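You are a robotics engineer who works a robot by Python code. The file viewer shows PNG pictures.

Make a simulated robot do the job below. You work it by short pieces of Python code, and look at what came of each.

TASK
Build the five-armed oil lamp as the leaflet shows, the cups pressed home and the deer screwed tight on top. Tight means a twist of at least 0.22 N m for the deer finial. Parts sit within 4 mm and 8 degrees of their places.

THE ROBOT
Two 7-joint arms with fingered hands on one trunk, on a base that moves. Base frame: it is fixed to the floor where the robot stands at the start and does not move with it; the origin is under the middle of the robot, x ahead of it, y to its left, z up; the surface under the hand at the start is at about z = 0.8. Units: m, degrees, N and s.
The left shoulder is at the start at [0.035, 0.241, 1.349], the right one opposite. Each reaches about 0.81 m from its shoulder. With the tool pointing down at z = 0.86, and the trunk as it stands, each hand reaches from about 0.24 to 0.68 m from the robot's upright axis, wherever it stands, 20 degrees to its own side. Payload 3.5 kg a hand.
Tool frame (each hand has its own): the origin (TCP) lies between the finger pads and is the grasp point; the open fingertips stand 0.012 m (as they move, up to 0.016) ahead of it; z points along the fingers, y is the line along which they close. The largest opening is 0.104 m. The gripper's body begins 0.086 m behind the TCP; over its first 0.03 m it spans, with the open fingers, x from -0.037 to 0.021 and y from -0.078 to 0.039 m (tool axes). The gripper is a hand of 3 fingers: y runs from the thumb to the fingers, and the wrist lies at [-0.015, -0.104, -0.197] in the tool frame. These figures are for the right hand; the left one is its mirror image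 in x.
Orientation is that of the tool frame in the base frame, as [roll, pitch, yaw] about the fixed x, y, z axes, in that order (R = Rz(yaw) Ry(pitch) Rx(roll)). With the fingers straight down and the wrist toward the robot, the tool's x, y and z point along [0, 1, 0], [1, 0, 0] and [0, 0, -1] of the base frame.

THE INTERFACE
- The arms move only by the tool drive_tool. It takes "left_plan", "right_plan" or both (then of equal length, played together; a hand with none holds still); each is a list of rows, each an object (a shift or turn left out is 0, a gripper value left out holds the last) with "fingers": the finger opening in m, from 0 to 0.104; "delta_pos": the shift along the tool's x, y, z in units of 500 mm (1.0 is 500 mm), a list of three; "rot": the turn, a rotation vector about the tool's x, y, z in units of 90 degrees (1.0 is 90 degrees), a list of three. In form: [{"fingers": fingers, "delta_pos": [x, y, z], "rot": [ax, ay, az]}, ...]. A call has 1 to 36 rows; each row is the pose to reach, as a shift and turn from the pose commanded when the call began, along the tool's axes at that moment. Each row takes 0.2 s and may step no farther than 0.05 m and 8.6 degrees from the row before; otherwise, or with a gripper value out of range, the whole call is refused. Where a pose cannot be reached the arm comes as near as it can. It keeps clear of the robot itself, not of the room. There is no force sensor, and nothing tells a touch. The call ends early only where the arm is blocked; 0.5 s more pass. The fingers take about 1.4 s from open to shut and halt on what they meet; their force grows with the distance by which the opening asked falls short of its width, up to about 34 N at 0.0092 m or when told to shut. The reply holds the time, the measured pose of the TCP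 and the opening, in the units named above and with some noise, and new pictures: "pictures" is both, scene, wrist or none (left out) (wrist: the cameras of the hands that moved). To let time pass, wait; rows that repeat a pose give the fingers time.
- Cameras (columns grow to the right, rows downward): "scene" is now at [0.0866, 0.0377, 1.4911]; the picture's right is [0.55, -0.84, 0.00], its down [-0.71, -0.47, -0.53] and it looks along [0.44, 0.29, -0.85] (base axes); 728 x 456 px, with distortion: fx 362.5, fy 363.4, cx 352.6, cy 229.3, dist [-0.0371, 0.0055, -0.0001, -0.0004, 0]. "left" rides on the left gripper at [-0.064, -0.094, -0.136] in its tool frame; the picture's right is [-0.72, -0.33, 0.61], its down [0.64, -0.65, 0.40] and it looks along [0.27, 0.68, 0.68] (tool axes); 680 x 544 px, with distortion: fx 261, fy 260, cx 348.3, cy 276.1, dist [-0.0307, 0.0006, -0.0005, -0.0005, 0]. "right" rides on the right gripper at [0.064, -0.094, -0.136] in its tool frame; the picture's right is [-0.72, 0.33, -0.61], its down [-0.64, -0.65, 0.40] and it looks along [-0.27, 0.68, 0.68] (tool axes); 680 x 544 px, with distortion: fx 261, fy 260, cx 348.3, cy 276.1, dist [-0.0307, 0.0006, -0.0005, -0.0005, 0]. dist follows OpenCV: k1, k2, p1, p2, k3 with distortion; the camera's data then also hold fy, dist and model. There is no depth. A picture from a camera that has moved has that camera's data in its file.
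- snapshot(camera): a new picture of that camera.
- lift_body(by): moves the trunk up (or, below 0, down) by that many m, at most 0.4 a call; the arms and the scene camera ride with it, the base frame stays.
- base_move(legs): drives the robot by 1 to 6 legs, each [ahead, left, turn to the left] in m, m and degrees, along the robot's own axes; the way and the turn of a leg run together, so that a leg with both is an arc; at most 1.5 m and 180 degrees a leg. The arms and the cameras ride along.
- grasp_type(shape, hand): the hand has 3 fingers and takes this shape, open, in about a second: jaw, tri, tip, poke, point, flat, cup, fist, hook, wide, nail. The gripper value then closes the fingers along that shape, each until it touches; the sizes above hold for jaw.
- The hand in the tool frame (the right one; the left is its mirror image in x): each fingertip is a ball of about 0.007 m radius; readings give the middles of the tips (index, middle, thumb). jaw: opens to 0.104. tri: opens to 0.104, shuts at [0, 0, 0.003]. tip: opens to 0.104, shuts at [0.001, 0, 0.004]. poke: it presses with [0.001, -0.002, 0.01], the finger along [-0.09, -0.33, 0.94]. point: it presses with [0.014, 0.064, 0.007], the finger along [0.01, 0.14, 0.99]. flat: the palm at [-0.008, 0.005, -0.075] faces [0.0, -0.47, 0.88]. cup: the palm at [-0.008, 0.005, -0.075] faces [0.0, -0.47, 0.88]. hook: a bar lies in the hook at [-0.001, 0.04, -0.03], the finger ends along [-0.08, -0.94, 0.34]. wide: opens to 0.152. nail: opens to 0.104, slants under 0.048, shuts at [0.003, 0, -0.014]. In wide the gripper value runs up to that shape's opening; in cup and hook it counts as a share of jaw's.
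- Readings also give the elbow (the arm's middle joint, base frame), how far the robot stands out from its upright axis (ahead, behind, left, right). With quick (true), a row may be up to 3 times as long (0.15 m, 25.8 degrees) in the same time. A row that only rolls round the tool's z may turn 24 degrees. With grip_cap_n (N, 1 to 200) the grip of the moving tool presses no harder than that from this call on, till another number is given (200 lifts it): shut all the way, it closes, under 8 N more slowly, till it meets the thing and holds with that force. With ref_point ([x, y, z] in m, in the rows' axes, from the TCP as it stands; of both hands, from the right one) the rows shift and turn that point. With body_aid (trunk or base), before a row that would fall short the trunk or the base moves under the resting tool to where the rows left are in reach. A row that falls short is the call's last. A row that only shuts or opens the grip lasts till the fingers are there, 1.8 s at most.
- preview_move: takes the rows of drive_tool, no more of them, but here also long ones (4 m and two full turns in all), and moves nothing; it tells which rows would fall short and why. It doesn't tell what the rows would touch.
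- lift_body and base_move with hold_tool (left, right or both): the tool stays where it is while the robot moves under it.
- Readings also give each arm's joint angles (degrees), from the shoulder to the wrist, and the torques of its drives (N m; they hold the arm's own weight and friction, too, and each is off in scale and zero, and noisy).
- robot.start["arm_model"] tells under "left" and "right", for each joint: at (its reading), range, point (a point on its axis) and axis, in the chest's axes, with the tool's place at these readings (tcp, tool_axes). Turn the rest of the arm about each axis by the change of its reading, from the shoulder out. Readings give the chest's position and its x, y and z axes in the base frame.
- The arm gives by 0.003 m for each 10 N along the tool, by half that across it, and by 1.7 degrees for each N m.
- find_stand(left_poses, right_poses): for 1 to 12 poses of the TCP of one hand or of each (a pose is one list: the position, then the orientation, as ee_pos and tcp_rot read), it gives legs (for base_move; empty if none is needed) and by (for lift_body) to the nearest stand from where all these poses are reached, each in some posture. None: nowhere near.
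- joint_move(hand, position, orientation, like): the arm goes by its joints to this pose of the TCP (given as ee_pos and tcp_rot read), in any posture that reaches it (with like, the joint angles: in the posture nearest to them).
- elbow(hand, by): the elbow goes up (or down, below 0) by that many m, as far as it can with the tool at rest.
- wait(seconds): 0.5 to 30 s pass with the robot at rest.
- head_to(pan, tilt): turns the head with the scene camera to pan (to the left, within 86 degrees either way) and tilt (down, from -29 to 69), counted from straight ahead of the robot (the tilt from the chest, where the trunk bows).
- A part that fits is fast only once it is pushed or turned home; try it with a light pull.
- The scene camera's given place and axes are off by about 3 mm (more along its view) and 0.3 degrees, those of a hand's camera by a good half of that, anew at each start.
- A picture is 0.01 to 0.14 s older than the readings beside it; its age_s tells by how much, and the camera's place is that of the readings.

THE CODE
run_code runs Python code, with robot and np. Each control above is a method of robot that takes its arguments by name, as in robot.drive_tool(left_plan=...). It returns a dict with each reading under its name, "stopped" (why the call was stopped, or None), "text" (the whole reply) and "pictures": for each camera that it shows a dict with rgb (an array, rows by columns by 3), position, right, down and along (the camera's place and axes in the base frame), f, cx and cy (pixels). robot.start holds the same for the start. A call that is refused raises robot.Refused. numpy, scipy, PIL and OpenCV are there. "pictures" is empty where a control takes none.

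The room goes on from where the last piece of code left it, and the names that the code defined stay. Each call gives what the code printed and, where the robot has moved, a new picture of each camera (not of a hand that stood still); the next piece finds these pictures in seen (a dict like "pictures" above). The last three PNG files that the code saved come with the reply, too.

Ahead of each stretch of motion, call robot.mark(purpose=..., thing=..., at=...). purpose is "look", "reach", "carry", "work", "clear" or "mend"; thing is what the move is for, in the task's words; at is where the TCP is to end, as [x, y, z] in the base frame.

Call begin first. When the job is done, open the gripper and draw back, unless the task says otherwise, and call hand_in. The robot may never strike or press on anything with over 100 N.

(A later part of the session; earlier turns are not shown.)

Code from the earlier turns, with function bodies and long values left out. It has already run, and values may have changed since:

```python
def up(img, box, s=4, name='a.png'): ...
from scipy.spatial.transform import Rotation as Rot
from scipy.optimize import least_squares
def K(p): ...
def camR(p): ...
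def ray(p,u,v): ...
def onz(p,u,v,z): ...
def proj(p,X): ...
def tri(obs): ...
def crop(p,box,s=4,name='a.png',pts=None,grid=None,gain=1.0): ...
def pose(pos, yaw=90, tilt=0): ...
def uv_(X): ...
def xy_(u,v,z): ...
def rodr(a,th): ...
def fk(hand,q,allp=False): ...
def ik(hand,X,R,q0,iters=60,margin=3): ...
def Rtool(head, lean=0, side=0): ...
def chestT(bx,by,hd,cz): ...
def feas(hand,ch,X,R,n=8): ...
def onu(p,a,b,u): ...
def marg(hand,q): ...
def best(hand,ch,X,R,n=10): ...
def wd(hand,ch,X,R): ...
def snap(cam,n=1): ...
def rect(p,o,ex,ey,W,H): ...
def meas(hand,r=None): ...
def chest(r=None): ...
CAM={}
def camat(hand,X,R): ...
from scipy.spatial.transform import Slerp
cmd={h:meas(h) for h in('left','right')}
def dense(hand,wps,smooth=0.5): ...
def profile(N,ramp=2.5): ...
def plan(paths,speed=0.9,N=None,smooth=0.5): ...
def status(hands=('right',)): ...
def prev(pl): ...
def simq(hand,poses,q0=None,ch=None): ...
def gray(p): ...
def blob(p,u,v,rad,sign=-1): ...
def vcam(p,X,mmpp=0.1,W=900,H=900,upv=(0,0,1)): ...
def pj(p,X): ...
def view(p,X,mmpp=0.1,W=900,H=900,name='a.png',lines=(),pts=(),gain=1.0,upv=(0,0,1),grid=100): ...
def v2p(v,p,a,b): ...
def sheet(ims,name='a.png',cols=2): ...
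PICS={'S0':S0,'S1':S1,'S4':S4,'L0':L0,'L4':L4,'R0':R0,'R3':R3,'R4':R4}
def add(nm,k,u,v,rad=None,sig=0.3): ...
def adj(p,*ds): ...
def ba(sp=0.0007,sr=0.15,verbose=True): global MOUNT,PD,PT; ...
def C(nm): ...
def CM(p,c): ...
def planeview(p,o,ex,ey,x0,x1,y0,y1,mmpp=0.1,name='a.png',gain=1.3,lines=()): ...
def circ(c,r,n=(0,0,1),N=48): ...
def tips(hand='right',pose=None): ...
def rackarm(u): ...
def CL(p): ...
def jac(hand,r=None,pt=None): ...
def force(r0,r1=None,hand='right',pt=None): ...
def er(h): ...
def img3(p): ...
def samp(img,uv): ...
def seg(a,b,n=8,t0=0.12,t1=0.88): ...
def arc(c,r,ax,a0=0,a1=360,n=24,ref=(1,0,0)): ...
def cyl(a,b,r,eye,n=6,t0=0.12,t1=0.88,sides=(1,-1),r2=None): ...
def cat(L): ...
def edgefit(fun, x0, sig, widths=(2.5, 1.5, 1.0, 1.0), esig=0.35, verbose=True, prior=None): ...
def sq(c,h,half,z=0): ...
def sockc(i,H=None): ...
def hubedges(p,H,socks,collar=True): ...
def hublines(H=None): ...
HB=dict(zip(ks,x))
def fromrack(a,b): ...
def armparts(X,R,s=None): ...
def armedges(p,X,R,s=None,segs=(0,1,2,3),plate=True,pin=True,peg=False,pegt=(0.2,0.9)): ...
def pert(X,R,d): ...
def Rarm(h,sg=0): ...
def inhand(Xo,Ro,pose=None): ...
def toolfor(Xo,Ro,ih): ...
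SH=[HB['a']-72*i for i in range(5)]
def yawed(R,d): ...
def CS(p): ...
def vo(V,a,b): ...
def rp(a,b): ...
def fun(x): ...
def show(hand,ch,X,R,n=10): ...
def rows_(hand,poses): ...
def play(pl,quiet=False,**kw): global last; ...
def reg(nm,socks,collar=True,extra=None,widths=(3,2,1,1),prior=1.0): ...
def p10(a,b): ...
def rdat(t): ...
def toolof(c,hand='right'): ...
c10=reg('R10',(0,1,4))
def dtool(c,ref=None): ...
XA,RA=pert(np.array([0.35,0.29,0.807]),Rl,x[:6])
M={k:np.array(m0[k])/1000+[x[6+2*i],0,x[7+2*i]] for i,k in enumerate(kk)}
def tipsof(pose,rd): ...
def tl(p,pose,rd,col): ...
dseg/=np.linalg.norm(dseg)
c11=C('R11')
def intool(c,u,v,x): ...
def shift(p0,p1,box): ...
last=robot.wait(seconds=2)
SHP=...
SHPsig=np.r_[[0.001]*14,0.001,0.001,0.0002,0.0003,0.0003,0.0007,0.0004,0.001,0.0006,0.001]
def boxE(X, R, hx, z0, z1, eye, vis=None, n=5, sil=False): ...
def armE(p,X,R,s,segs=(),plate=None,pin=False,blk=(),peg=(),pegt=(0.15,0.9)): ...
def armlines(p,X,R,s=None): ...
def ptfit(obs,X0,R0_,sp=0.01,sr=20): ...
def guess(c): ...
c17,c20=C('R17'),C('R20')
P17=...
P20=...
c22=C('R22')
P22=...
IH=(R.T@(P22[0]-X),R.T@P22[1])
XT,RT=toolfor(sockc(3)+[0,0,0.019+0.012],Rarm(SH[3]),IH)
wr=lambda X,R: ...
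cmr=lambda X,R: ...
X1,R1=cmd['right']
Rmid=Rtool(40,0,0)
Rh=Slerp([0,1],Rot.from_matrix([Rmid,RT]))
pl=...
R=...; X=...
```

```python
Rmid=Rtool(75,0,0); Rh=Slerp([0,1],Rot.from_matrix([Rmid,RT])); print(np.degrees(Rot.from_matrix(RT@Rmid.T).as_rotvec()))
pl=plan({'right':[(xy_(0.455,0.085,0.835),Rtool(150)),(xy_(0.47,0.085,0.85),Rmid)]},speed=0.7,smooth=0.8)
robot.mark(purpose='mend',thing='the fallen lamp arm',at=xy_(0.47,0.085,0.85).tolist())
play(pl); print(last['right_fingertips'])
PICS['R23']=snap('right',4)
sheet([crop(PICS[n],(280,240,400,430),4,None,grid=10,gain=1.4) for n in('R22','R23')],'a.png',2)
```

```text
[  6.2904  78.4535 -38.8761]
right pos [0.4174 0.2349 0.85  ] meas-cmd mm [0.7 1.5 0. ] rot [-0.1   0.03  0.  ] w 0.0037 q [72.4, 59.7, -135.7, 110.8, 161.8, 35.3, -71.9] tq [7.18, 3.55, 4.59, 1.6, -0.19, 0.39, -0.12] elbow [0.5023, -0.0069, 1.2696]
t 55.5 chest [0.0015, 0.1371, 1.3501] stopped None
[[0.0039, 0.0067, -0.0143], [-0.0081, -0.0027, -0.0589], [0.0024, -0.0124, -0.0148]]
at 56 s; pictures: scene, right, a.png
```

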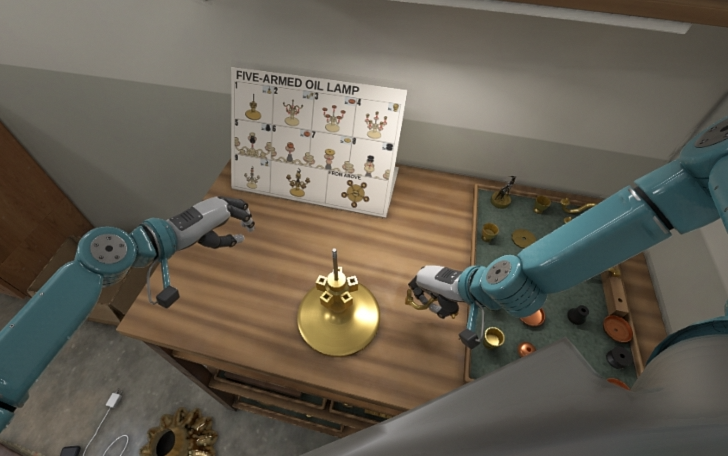

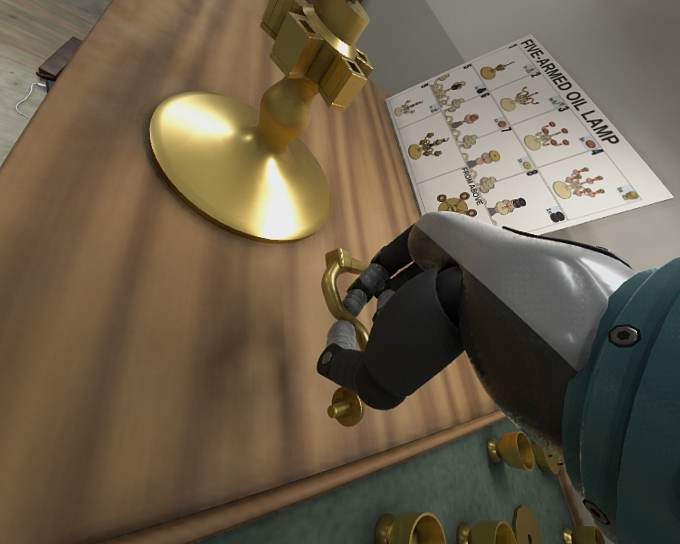

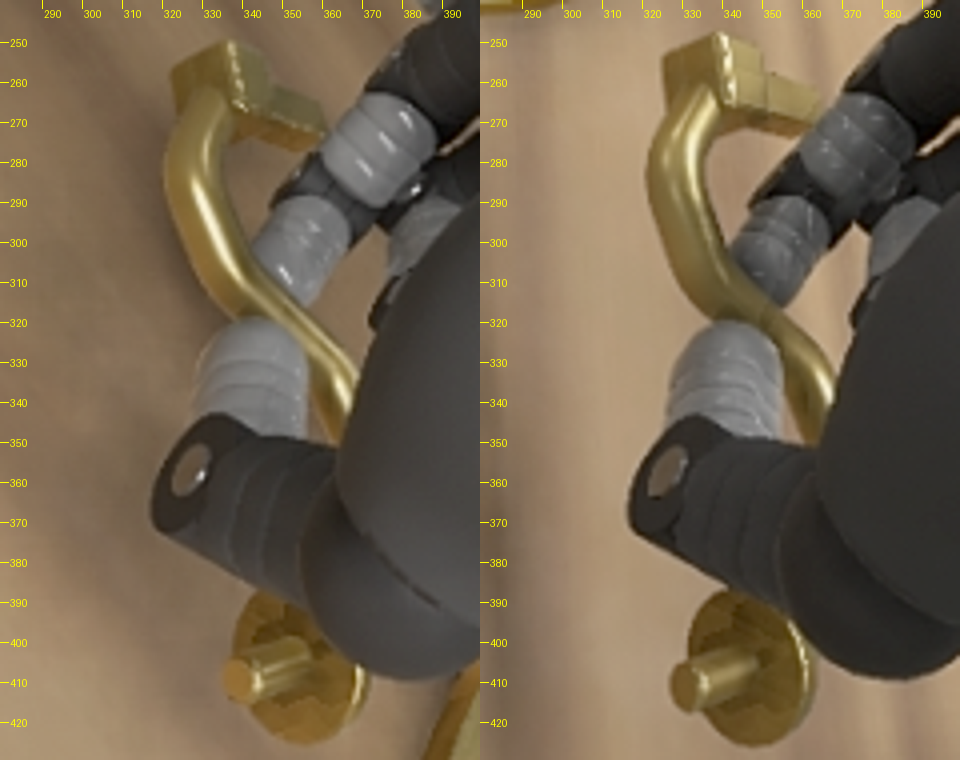

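```python
last=robot.elbow(hand='right',by=-0.15); status(); print([l for l in last['text'].split('\n') if l.split(':')[0] not in last])
PICS['R24']=snap('right',4)
sheet([crop(PICS[n],(280,240,400,430),3,None,grid=10,gain=1.4) for n in('R23','R24')],'a.png',2)
```

```text
right pos [0.4169 0.2329 0.8497] meas-cmd mm [ 0.2 -0.5 -0.3] rot [-0.   0.   0.2] w 0.0041 q [68.1, 61.6, -129.9, 110.6, 163.9, 34.2, -76.9] tq [6.89, 3.99, 4.53, 1.67, -0.34, 0.24, -0.04] elbow [0.4983, -0.0182, 1.2658]
t 56.3 chest [0.002, 0.1406, 1.3508] stopped None
[]
at 56 s; pictures: scene, a.png
```

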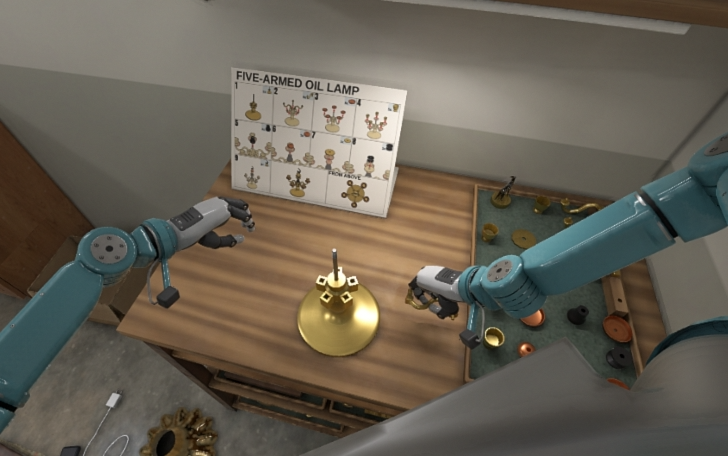

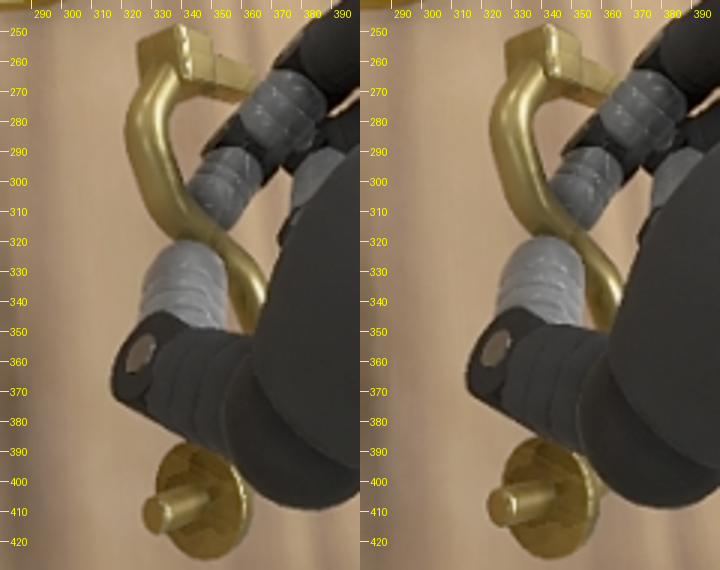

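```python
crop(PICS['R24'],(290,235,390,435),6,'a.png',grid=10,gain=1.5)
X1,R1=cmd['right']; Rh=Slerp([0,1],Rot.from_matrix([R1,RT]))
pl=plan({'right':[(xy_(0.455,0.095,0.91),Rh([0.5])[0].as_matrix()),(xy_(0.42,0.13,0.96),RT)]},speed=0.7,smooth=0.8)
prev(pl);prev({'right':pl['right']+[(XT,RT,0),(XT-[0,0,0.03],RT,0)]})
for (X,R,f),(q,e,el) in list(zip(pl['right'],simq('right',pl['right'])))[::2]: print(uv_(X),q.round(0),round(e,3))
```

```text
17 rows; every row is in reach
right fingertips at the last pose, as now bent (base frame): [[0.371, 0.261, 0.962], [0.403, 0.227, 0.968], [0.362, 0.247, 0.972]]
19 rows; every row is in reach
right fingertips at the last pose, as now bent (base frame): [[0.299, 0.332, 0.928], [0.33, 0.298, 0.933], [0.29, 0.319, 0.938]]
[0.4695 0.0853 0.852 ] [  68.   63. -130.  111.  164.   33.  -76.] 0
[0.4661 0.0876 0.8654] [  75.   64. -136.  111.  164.   26.  -66.] 0
[0.4621 0.0903 0.8816] [  79.   66. -137.  110.  164.   16.  -55.] 0
[0.4579 0.0932 0.8978] [  78.   70. -133.  108.  164.    6.  -47.] 0
[0.4519 0.0982 0.913 ] [  71.   73. -125.  106.  164.   -3.  -39.] 0
[0.4432 0.1068 0.9269] [  59.   74. -110.  105.  164.   -9.  -32.] 0
[0.4337 0.1163 0.9404] [ 42.  75. -92. 104. 164. -15. -24.] 0
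[0.4243 0.1257 0.9539] [ 23.  74. -72. 103. 164. -20. -17.] 0
[0.42 0.13 0.96] [ 16.  73. -64. 103. 164. -21. -14.] 0
at 56 s; pictures: scene, a.png
```

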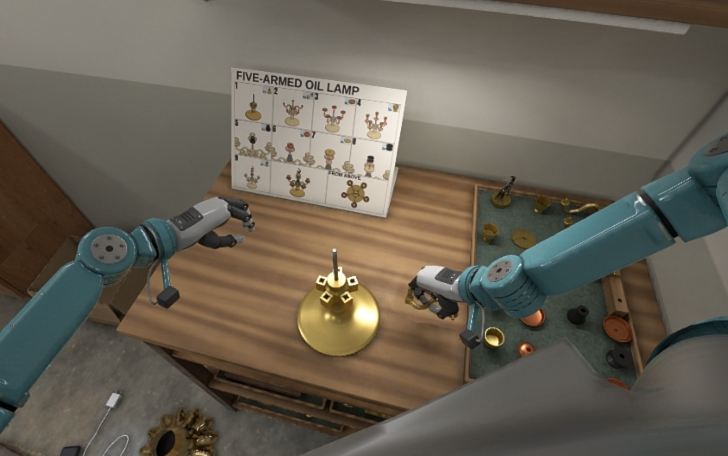

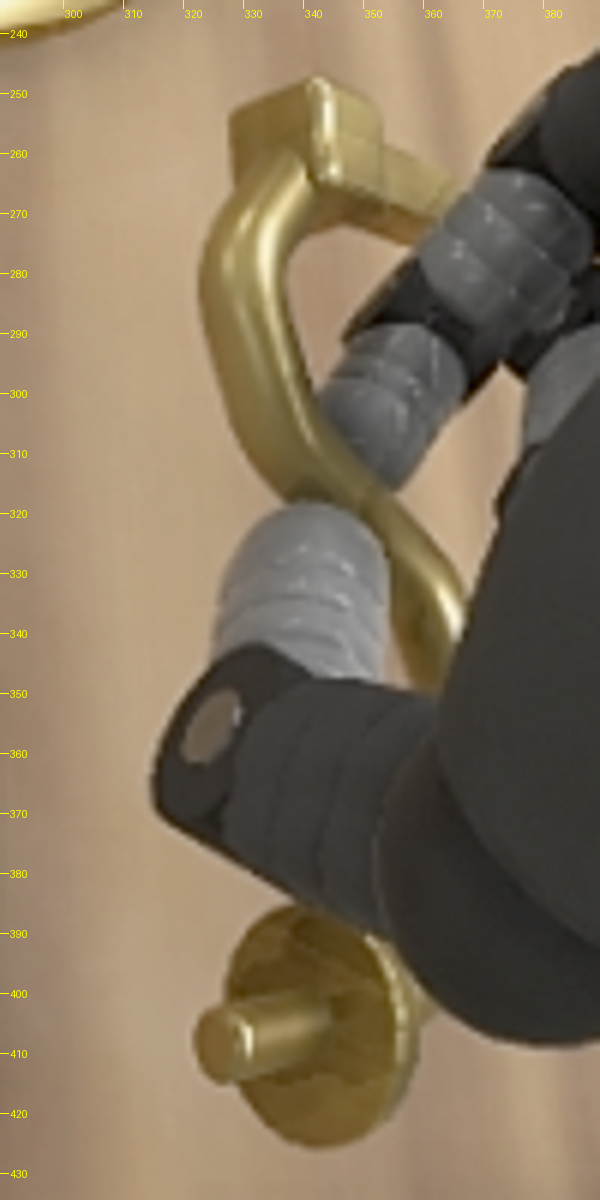

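```python
robot.mark(purpose='mend',thing='the fallen lamp arm',at=xy_(0.42,0.13,0.96).tolist())
play(pl); print(last['right_fingertips'])
PICS['R25']=snap('right',4);Ld=snap('left',5)
crop(PICS['R25'],(290,225,400,435),5,'a.png',grid=10,gain=1.5)
view(CL(Ld),cmd['right'][0]+[0,0.02,0],0.15,1000,700,'b.png',gain=1.2);
```

```text
right pos [0.3561 0.2603 0.9591] meas-cmd mm [ 1.3  0.6 -0.9] rot [-0.04 -0.22 -0.1 ] w 0.0044 q [17.5, 72.6, -65.7, 103.2, 164.9, -20.7, -14.6] tq [4.91, 8.54, 5.56, 1.85, 0.38, -0.36, -0.19] elbow [0.4611, -0.1112, 1.2424]
t 60.2 chest [0.0027, 0.1377, 1.3502] stopped None
[[0.0039, 0.0067, -0.0143], [-0.0081, -0.0027, -0.0589], [0.0036, -0.0114, -0.0154]]
at 60 s; pictures: scene, right, a.png, b.png
```

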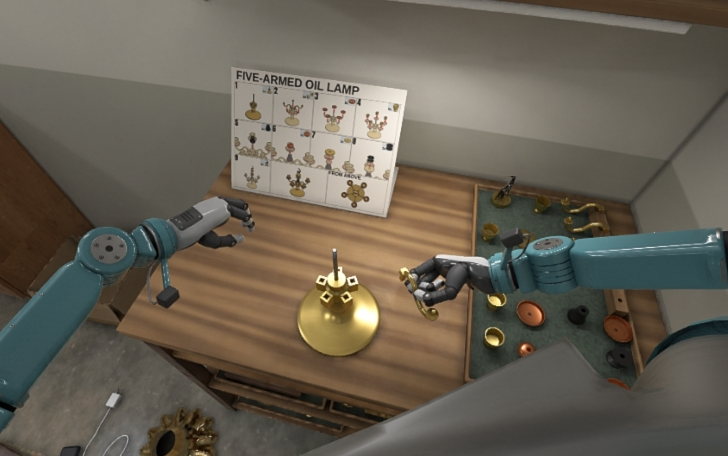

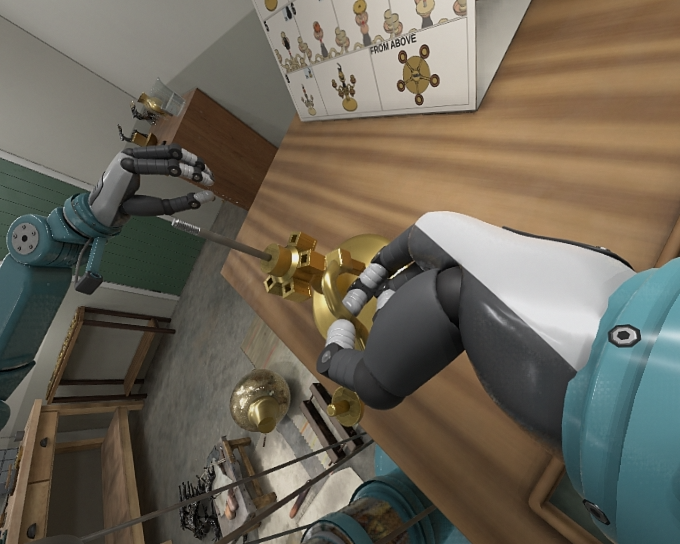

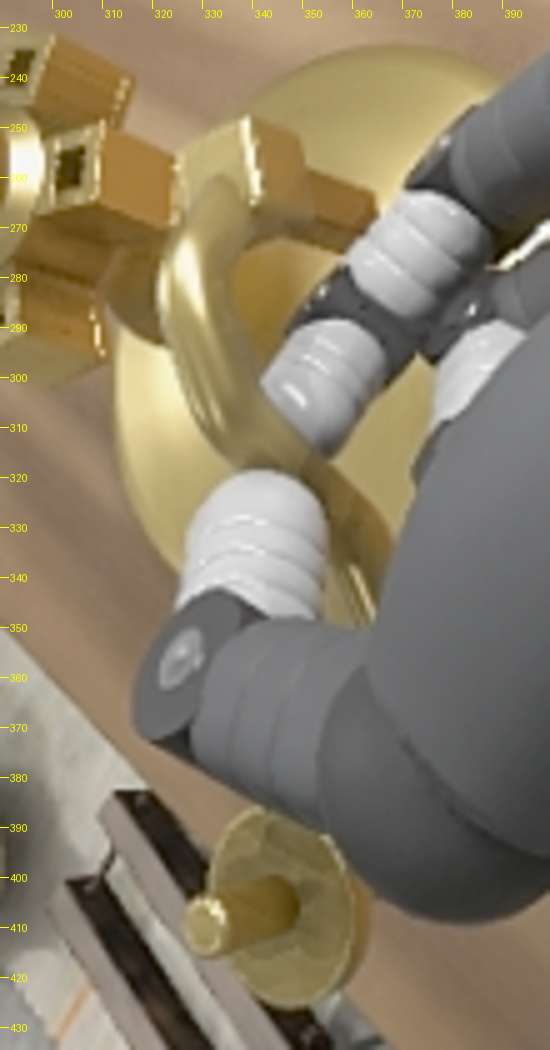

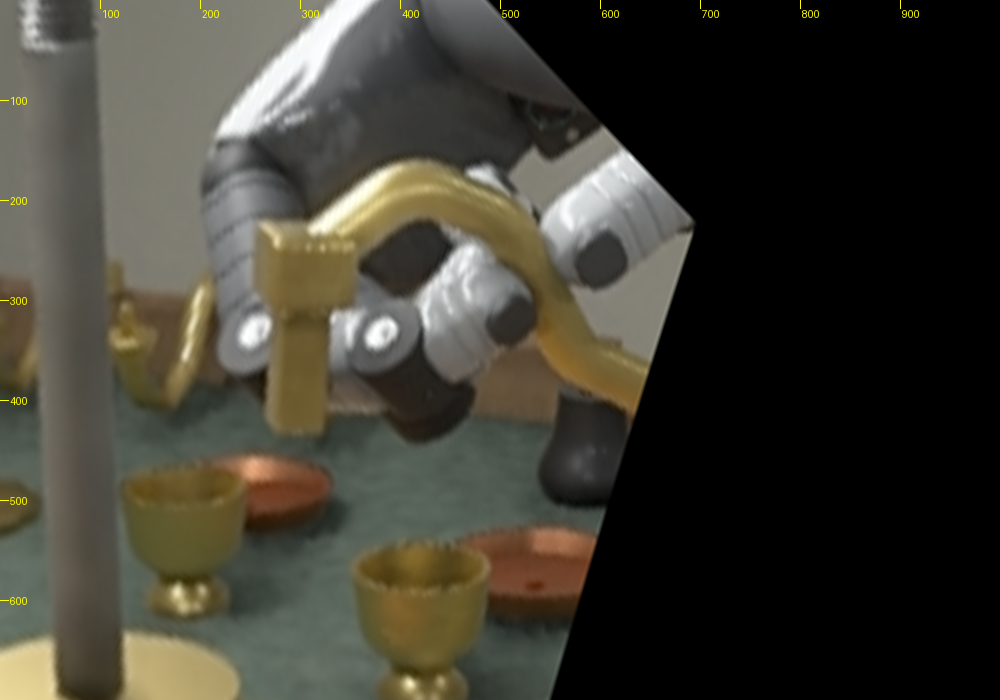

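```python
def regL(p,socks=(0,1,3,4),collar=True,verbose=True):
    c0_=CL(p)
    def fun(x):
        c=adj(c0_,x); return [(c,*hubedges(c,HB,socks,collar=collar))]
    d,sd=edgefit(fun,np.zeros(6),[0.0005]*3+[np.radians(0.08)]*3,widths=(2,1,1),verbose=verbose)
    c=adj(c0_,d); h=np.array([HB['x'],HB['y'],HB['z']]); print('L shift px',pj(c,h)-pj(c0_,h)); return c
cl=regL(Ld); c25=reg('R25',(2,3,4),widths=(4,2,1,1))
VL=view(CL(Ld),cmd['right'][0]+[0,0.02,0],0.15,1000,700,None)
def lp(a,b): return v2p(VL,CL(Ld),a,b)
X,R=toolof(c25); print(dtool(c25))
P25=ptfit([(c25,(0.0865,0,0.0278),(330.5,409.5)),(c25,(0.0865,0,0.015),(345.5,405.5)),(c25,(-0.0055,0.0055,0.0105),(339,248)),(c25,(0.0055,0.0055,0.0105),(341,264.5)),(c25,(0.0174,0,0.0193),(329,281)),(c25,(0.0337,0,0.0135),(338,310)),
 (cl,(0,0,-0.019),lp(295,428)),(cl,(0.0174,0,0.0193),lp(420,188)),(cl,(0.0337,0,0.0135),lp(512,235)),(cl,(0.047,0,-0.0075),lp(578,358))],X+R@IH[0],R@IH[1])
def two(cs,P_,s=None,mm=0.09,W=1200,H=640,off=(0.03,0,0),hubl=False,name='a.png',gain=1.2):
    sheet([view(c,P_[0]+P_[1]@np.array(off),mm,W,H,None,gain=gain,lines=armlines(c,*P_,s)+(hublines() if hubl else []))['im'] for c in cs],name,1)
two((cl,c25),P25,off=(0.04,0,0.003),hubl=True)
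```

```text
edge rms px 0.23 used ['161/166']
L shift px [ 0.1623 -0.1516]
edge rms px 0.20 used ['121/132']
R25 [-0.5  0.6  2.1] [-0.02  0.14  0.03]
(array([-0.4,  1.7, -2.2]), array([-0.12, -0.36, -0.17]))
pt rms px 0.7962028363603101
at 60 s; pictures: a.png
```

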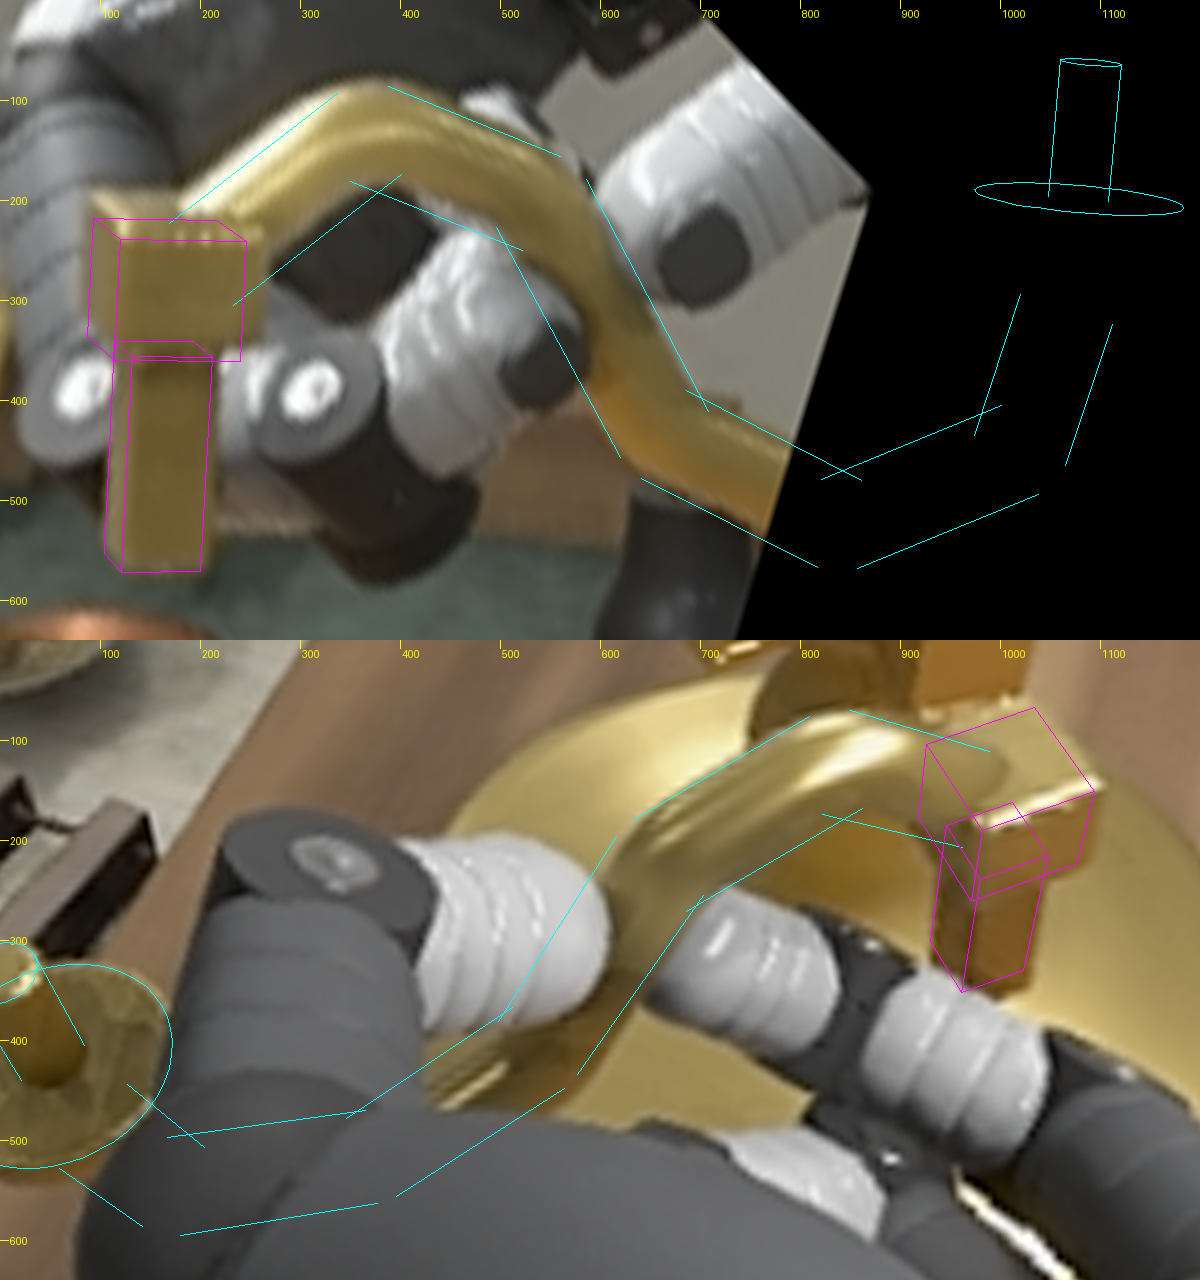

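```python
SHP[22]=0.0064;SHP[23]=0.011;SHP[20]=0.0037
c24=C('R24'); X,R=toolof(c24)
P24=ptfit([(c24,(0.0865,0,0.0278),(326.5,408)),(c24,(0.0865,0,0.015),(341,405.5)),(c24,(-0.0064,0.0064,0.011),(342.5,247)),(c24,(0.0064,0.0064,0.011),(343.5,264.5)),(c24,(-0.0064,-0.0064,0.011),(327.5,253.5)),(c24,(0.0174,0,0.0193),(329.5,280)),(c24,(0.0337,0,0.0135),(338,310)),(c24,(0.047,0,-0.0075),(362,338))],X+R@IH[0],R@IH[1])
RB=dict(blk=[(0,1,1),(1,1,0),(2,0,1),(0,1,0),(2,1,1)],peg=[(2,0,1),(2,1,0),(2,1,1)],pegt=(0.3,0.8))
def EL(c,P_,s): return (c,*armE(c,*P_,s,segs=[(5,0.1,0.55,(1,-1)),(4,0.1,0.9,(1,-1))],blk=[(2,0,1),(2,1,0),(0,0,1),(1,1,0),(0,0,0)],peg=[(2,0,1),(2,1,0),(2,0,0),(0,0,0)]))
def ER(c,P_,s): return (c,*armE(c,*P_,s,segs=[(5,0.05,0.4,(1,-1)),(4,0.25,0.9,(1,-1))],plate=(-110,130),pin=True,**RB))
def fun(x):
    s=x[:24];A=pert(*P25,x[24:30]);B=pert(*P24,x[30:36]);Cc=pert(*P17,x[36:42]);D=pert(XA,RA,x[42:48])
    e=EL(cl,A,s); e2=armE(cl,*A,s,segs=[(2,0.5,0.9,(1,-1))])
    return [e,(cl,*e2),ER(c25,A,s),ER(c24,B,s),ER(c17,Cc,s),(c11,*armE(c11,*D,s,segs=[(5,0.05,0.5,(1,-1)),4,(3,0.3,0.9,(1,-1))],plate=(0,360),pin=True,blk=RB['blk'],peg=RB['peg']+[(0,1,0)])),(c10,*armE(c10,*D,s,segs=[(5,0.05,0.5,(1,-1)),4,3,2],plate=(0,360),pin=True,blk=RB['blk'],peg=[(2,0,1),(2,1,0),(0,1,0)]))]
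ps=[0.0015]*3+[np.radians(2.5)]*3
x,sd=edgefit(fun,np.r_[SHP,np.zeros(24)],np.r_[SHPsig,ps*4],widths=(2,1.5,1,1,0.8))
print((x[:24]*1000).round(1),(sd[:24]*1000).round(1)); SHP2=x[:24]; P25b=pert(*P25,x[24:30]); print(x[24:27]*1000,np.degrees(x[27:30]))
sheet([view(c,P_[0]+P_[1]@np.array((0.043,0,0.003)),0.1,1200,520,None,gain=1.2,lines=armlines(c,*P_,SHP2),upv=P_[1][:,2])['im'] for c,P_ in((cl,P25b),(c25,P25b),(c17,pert(*P17,x[36:42])))],'a.png',1)
```

```text
pt rms px 1.3565903058733007
edge rms px 0.22 used ['66/77', '9/12', '82/105', '87/105', '67/105', '75/121', '83/125']
[ 86.3   4.5  82.8  -9.   64.8 -16.5  48.8  -9.6  34.5  12.8  17.3  18.6   2.7  11.1  85.5  16.4   4.4   9.7   2.5  12.8   3.7  20.8   6.5   9.9] [1.  1.  1.  1.  1.  0.6 0.5 0.5 0.3 0.3 0.2 0.2 1.1 0.7 0.1 0.4 0.  0.1 0.  0.7 0.  0.2 0.  0.2]
[ 0.1404 -1.1344  1.3685] [-1.8027 -3.668   1.1949]
at 60 s; pictures: a.png
```

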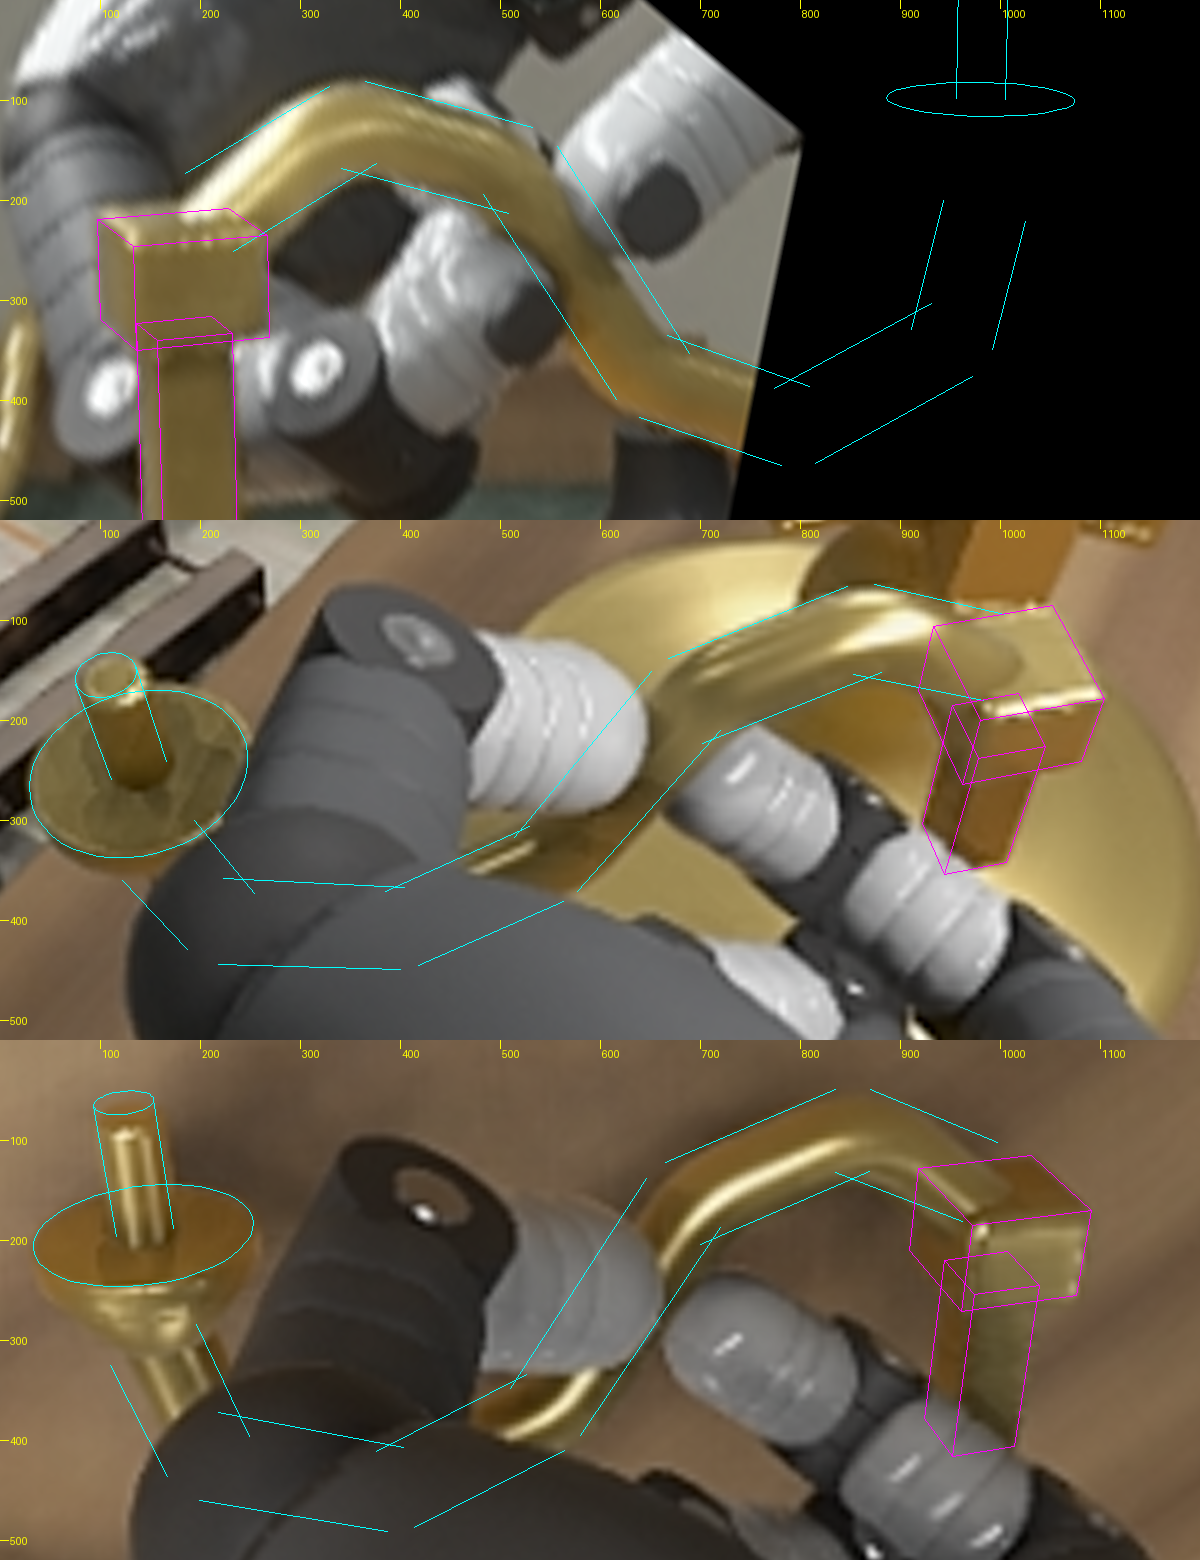

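```python
SHP=SHP2.copy(); SHP[12:14]=[0.003,0.008]; PL=SHP[21]
def retarget(P_,Pd,hand='right'):
    # commanded tool pose that takes the thing from its seen pose P_ to Pd
    dR=Pd[1]@P_[1].T; X,R=cmd[hand]; return Pd[0]+dR@(X-P_[0]),dR@R
def err(P_,i):
    Rs=Rarm(SH[i]); b=P_[0]+P_[1]@np.array([0,0,-PL]); e=Rs.T@(b-sockc(i)); a=np.degrees(Rot.from_matrix(Rs.T@P_[1]).as_rotvec())
    print('peg tip rel. socket mm (out,left,up)',(e*1000).round(2),'tilt deg',a.round(1)); return e,a
err(P25b,3)
Pd=(sockc(3)+[0,0,PL+0.008],Rarm(SH[3])); XT,RT=retarget(P25b,Pd)
pl=plan({'right':[(XT+0.03*er(SH[3]+70)+[0,0,0.008],RT),(XT,RT)]},speed=0.4,smooth=0.3)
rr_=prev({'right':pl['right']+[(XT-[0,0,0.03],RT,0)]})
if 'every row' in rr_['text']:
    robot.mark(purpose='carry',thing='the first lamp arm to its socket',at=XT.tolist())
    play(pl); PICS['R26']=snap('right',5);Ld=snap('left',5)
    cl=regL(Ld,socks=(0,1,4)); c26=reg('R26',(2,4),widths=(4,2,1,1)); print(dtool(c26))
    two((cl,c26),Pd,off=(0.01,0,-0.01),hubl=True,W=1100,H=700)
```

```text
peg tip rel. socket mm (out,left,up) [33.9  97.02 14.81] tilt deg [ 2.   5.3 -8. ]
9 rows; every row is in reach
right fingertips at the last pose, as now bent (base frame): [[0.3, 0.329, 0.928], [0.337, 0.3, 0.934], [0.294, 0.314, 0.939]]
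right pos [0.2827 0.3262 0.9563] meas-cmd mm [-1.4  0.9 -1.4] rot [-0.05 -0.27 -0.35] w 0.0044 q [34.6, 60.0, -79.0, 103.0, 130.2, -18.6, 24.8] tq [6.91, 5.82, 5.65, 2.4, 0.3, 0.3, -0.17] elbow [0.4671, -0.0466, 1.2029]
t 62.2 chest [0.002, 0.1388, 1.3515] stopped None
edge rms px 0.23 used ['127/132']
L shift px [ 0.2669 -0.267 ]
edge rms px 0.25 used ['56/98']
R26 [0.3 0.5 0.2] [-0.11 -0.07  0.08]
(array([-2.4,  1.4, -0.8]), array([ 0.  , -0.09, -0.26]))
at 62 s; pictures: scene, right, a.png
```

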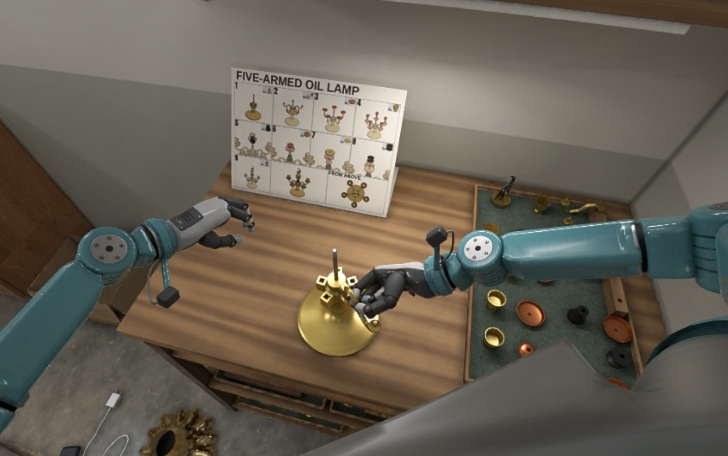

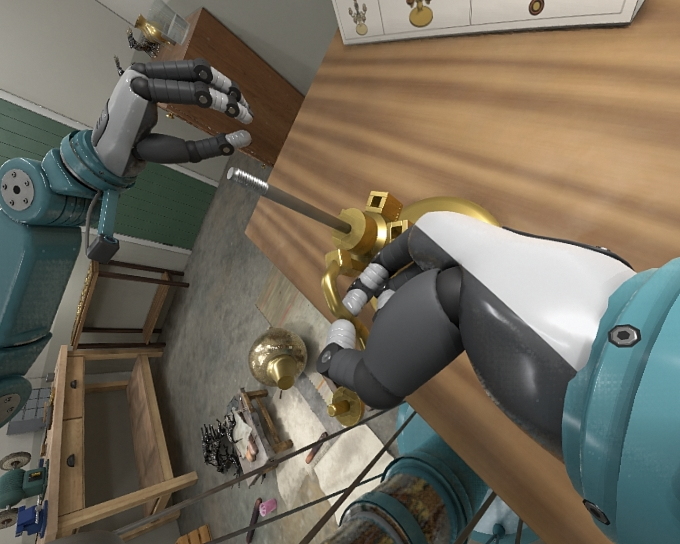

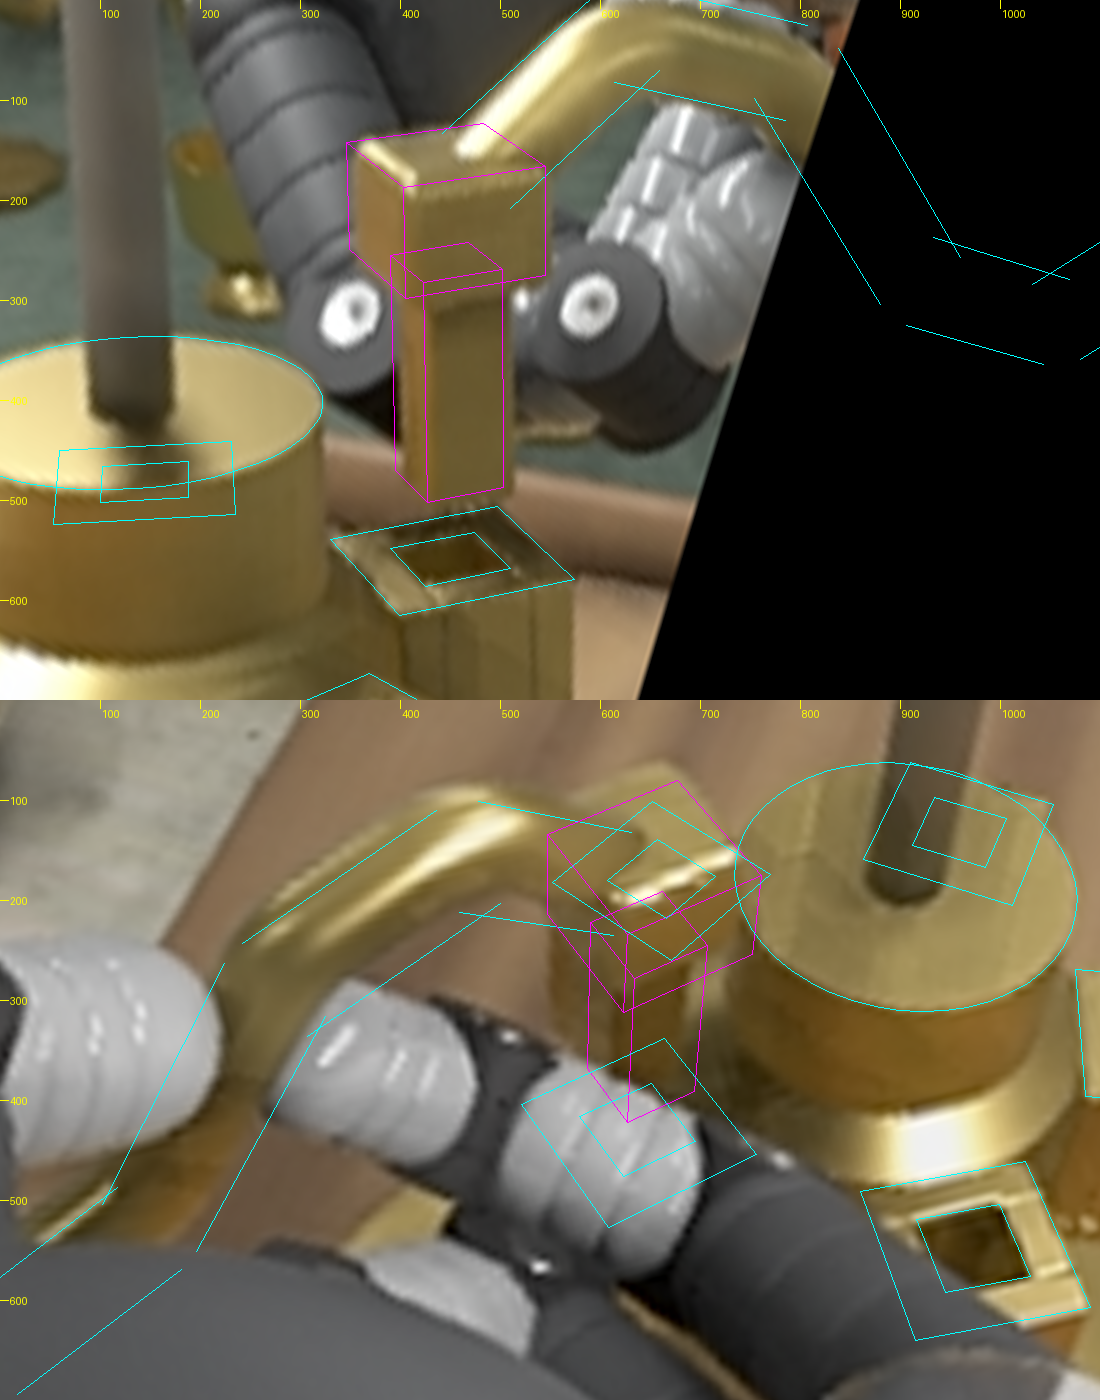

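```python
def rodE(c,r=None,z0=0.955,z1=1.018,n=10): return cyl([HB['x'],HB['y'],z0],[HB['x'],HB['y'],z1],r or RODR,c['position'],n,0,1)
def fun(x):
    return [(c,*cyl([HB['x']+x[0],HB['y']+x[1],0.955],[HB['x']+x[2],HB['y']+x[3],1.018],x[4],c['position'],12,0,1)) for c in(C('L4'),c25,c10)]
x,sd=edgefit(fun,[0,0,0,0,0.0038],[0.001]*4+[0.0005]);print(x*1000); RODR=x[4]
def reg(nm,socks,collar=True,rod=True,widths=(4,2,1,1),extra=None,d0=None):
    c0_=CM(PICS[nm],nm[0])
    def fun(x):
        c=adj(c0_,x); L=[(c,*hubedges(c,HB,socks,collar=collar))] if (socks or collar) else []
        if rod: L.append((c,*rodE(c,**(rod if isinstance(rod,dict) else {}))))
        if extra: L+=[(c,*e) for e in extra(c)]
        return L
    d,sd=edgefit(fun,np.zeros(6) if d0 is None else d0,np.array([0.0015]*3+[np.radians(0.12)]*3),widths=widths,prior=np.zeros(6)); PD[nm]=d; print(nm,(d[:3]*1000).round(1),np.degrees(d[3:]).round(2)); return C(nm)
c26=reg('R26',(1,2)); print(dtool(c26))
X,R=toolof(c25); IH=(R.T@(P25b[0]-X),R.T@P25b[1])
def fitarm(cl,cr,P0,ELf,ERf,widths=(3,2,1,1),sp=0.002,sr=3):
    def fun(x):
        A=pert(*P0,x); return [ELf(cl,A,SHP),ERf(cr,A,SHP)]
    x,sd=edgefit(fun,np.zeros(6),[sp]*3+[np.radians(sr)]*3,widths=widths); print('sd mm',(sd[:3]*1000).round(2),'deg',np.degrees(sd[3:]).round(2)); return pert(*P0,x)
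X,R=toolof(c26); P26=fitarm(cl,c26,(X+R@IH[0],R@IH[1]),EL,ER); err(P26,3)
two((cl,c26),P26,off=(0.01,0,-0.01),hubl=True,W=1100,H=700)
```

```text
edge rms px 0.16 used ['15/24', '20/24', '15/24']
[-0.159  -0.0043 -0.3742  0.0395  3.7245]
edge rms px 0.20 used ['77/98', '20/20']
R26 [0.3 0.6 1.4] [-0.01 -0.01  0.06]
(array([-2.6,  2.1, -1.8]), array([ 0.04, -0.19, -0.31]))
edge rms px 0.35 used ['53/77', '70/105']
sd mm [0.08 0.09 0.08] deg [0.33 0.38 0.2 ]
peg tip rel. socket mm (out,left,up) [-0.57 -3.69  8.27] tilt deg [-4.1  0.9 -1.5]
at 62 s; pictures: a.png
```

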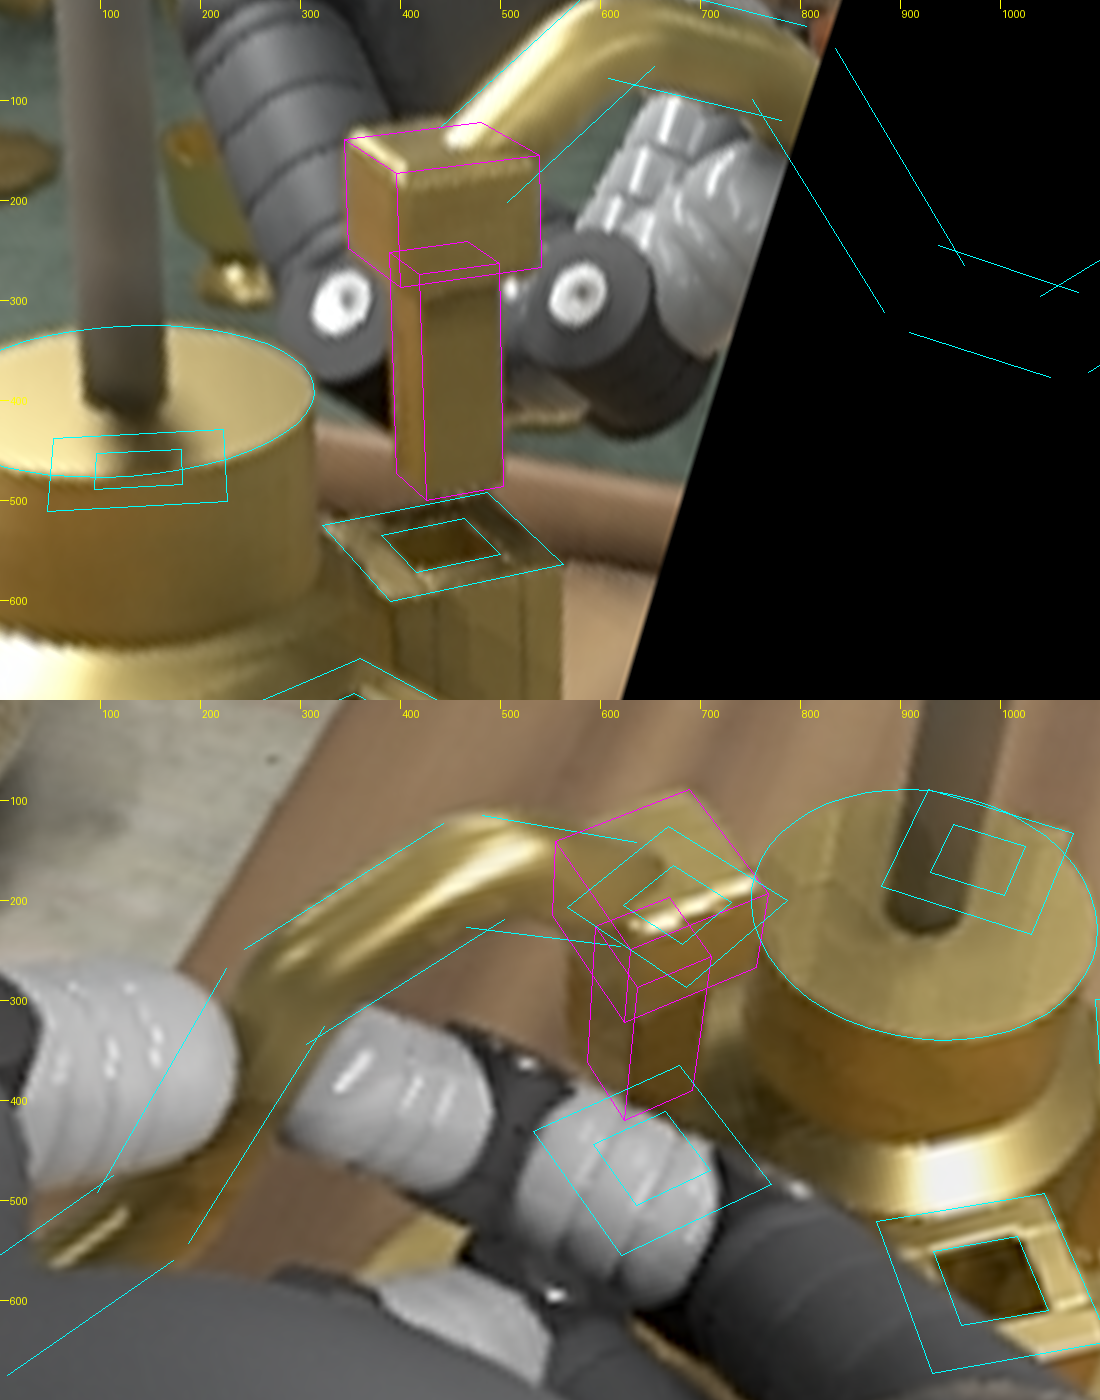

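```python
Sd=snap('scene',8)
def regS(p,socks=(0,4),collar=True):
    c0_=CM(p,'S')
    def fun(x):
        c=adj(c0_,x); return [(c,*hubedges(c,HB,socks,collar=collar)),(c,*rodE(c))]
    d,sd=edgefit(fun,np.zeros(6),[0.001]*3+[np.radians(0.1)]*3,widths=(2,1.5,1,1)); print((d[:3]*1000).round(1)); return adj(c0_,d)
cs=regS(Sd)
sheet([view(cs,P26[0]+P26[1]@np.array((0.02,0,-0.005)),0.15,700,800,None,lines=l)['im'] for l in([],armlines(cs,*P26)+hublines())],'a.png',2)
sheet([view(c26,P26[0]+P26[1]@np.array((0.043,0,0.003)),0.1,1200,600,None,gain=1.2,lines=l)['im'] for l in([],armlines(c26,*P26))],'b.png',1)
```

```text
edge rms px 0.21 used ['94/98', '20/20']
[-0.2 -0.2  0.5]
at 62 s; pictures: a.png, b.png
```

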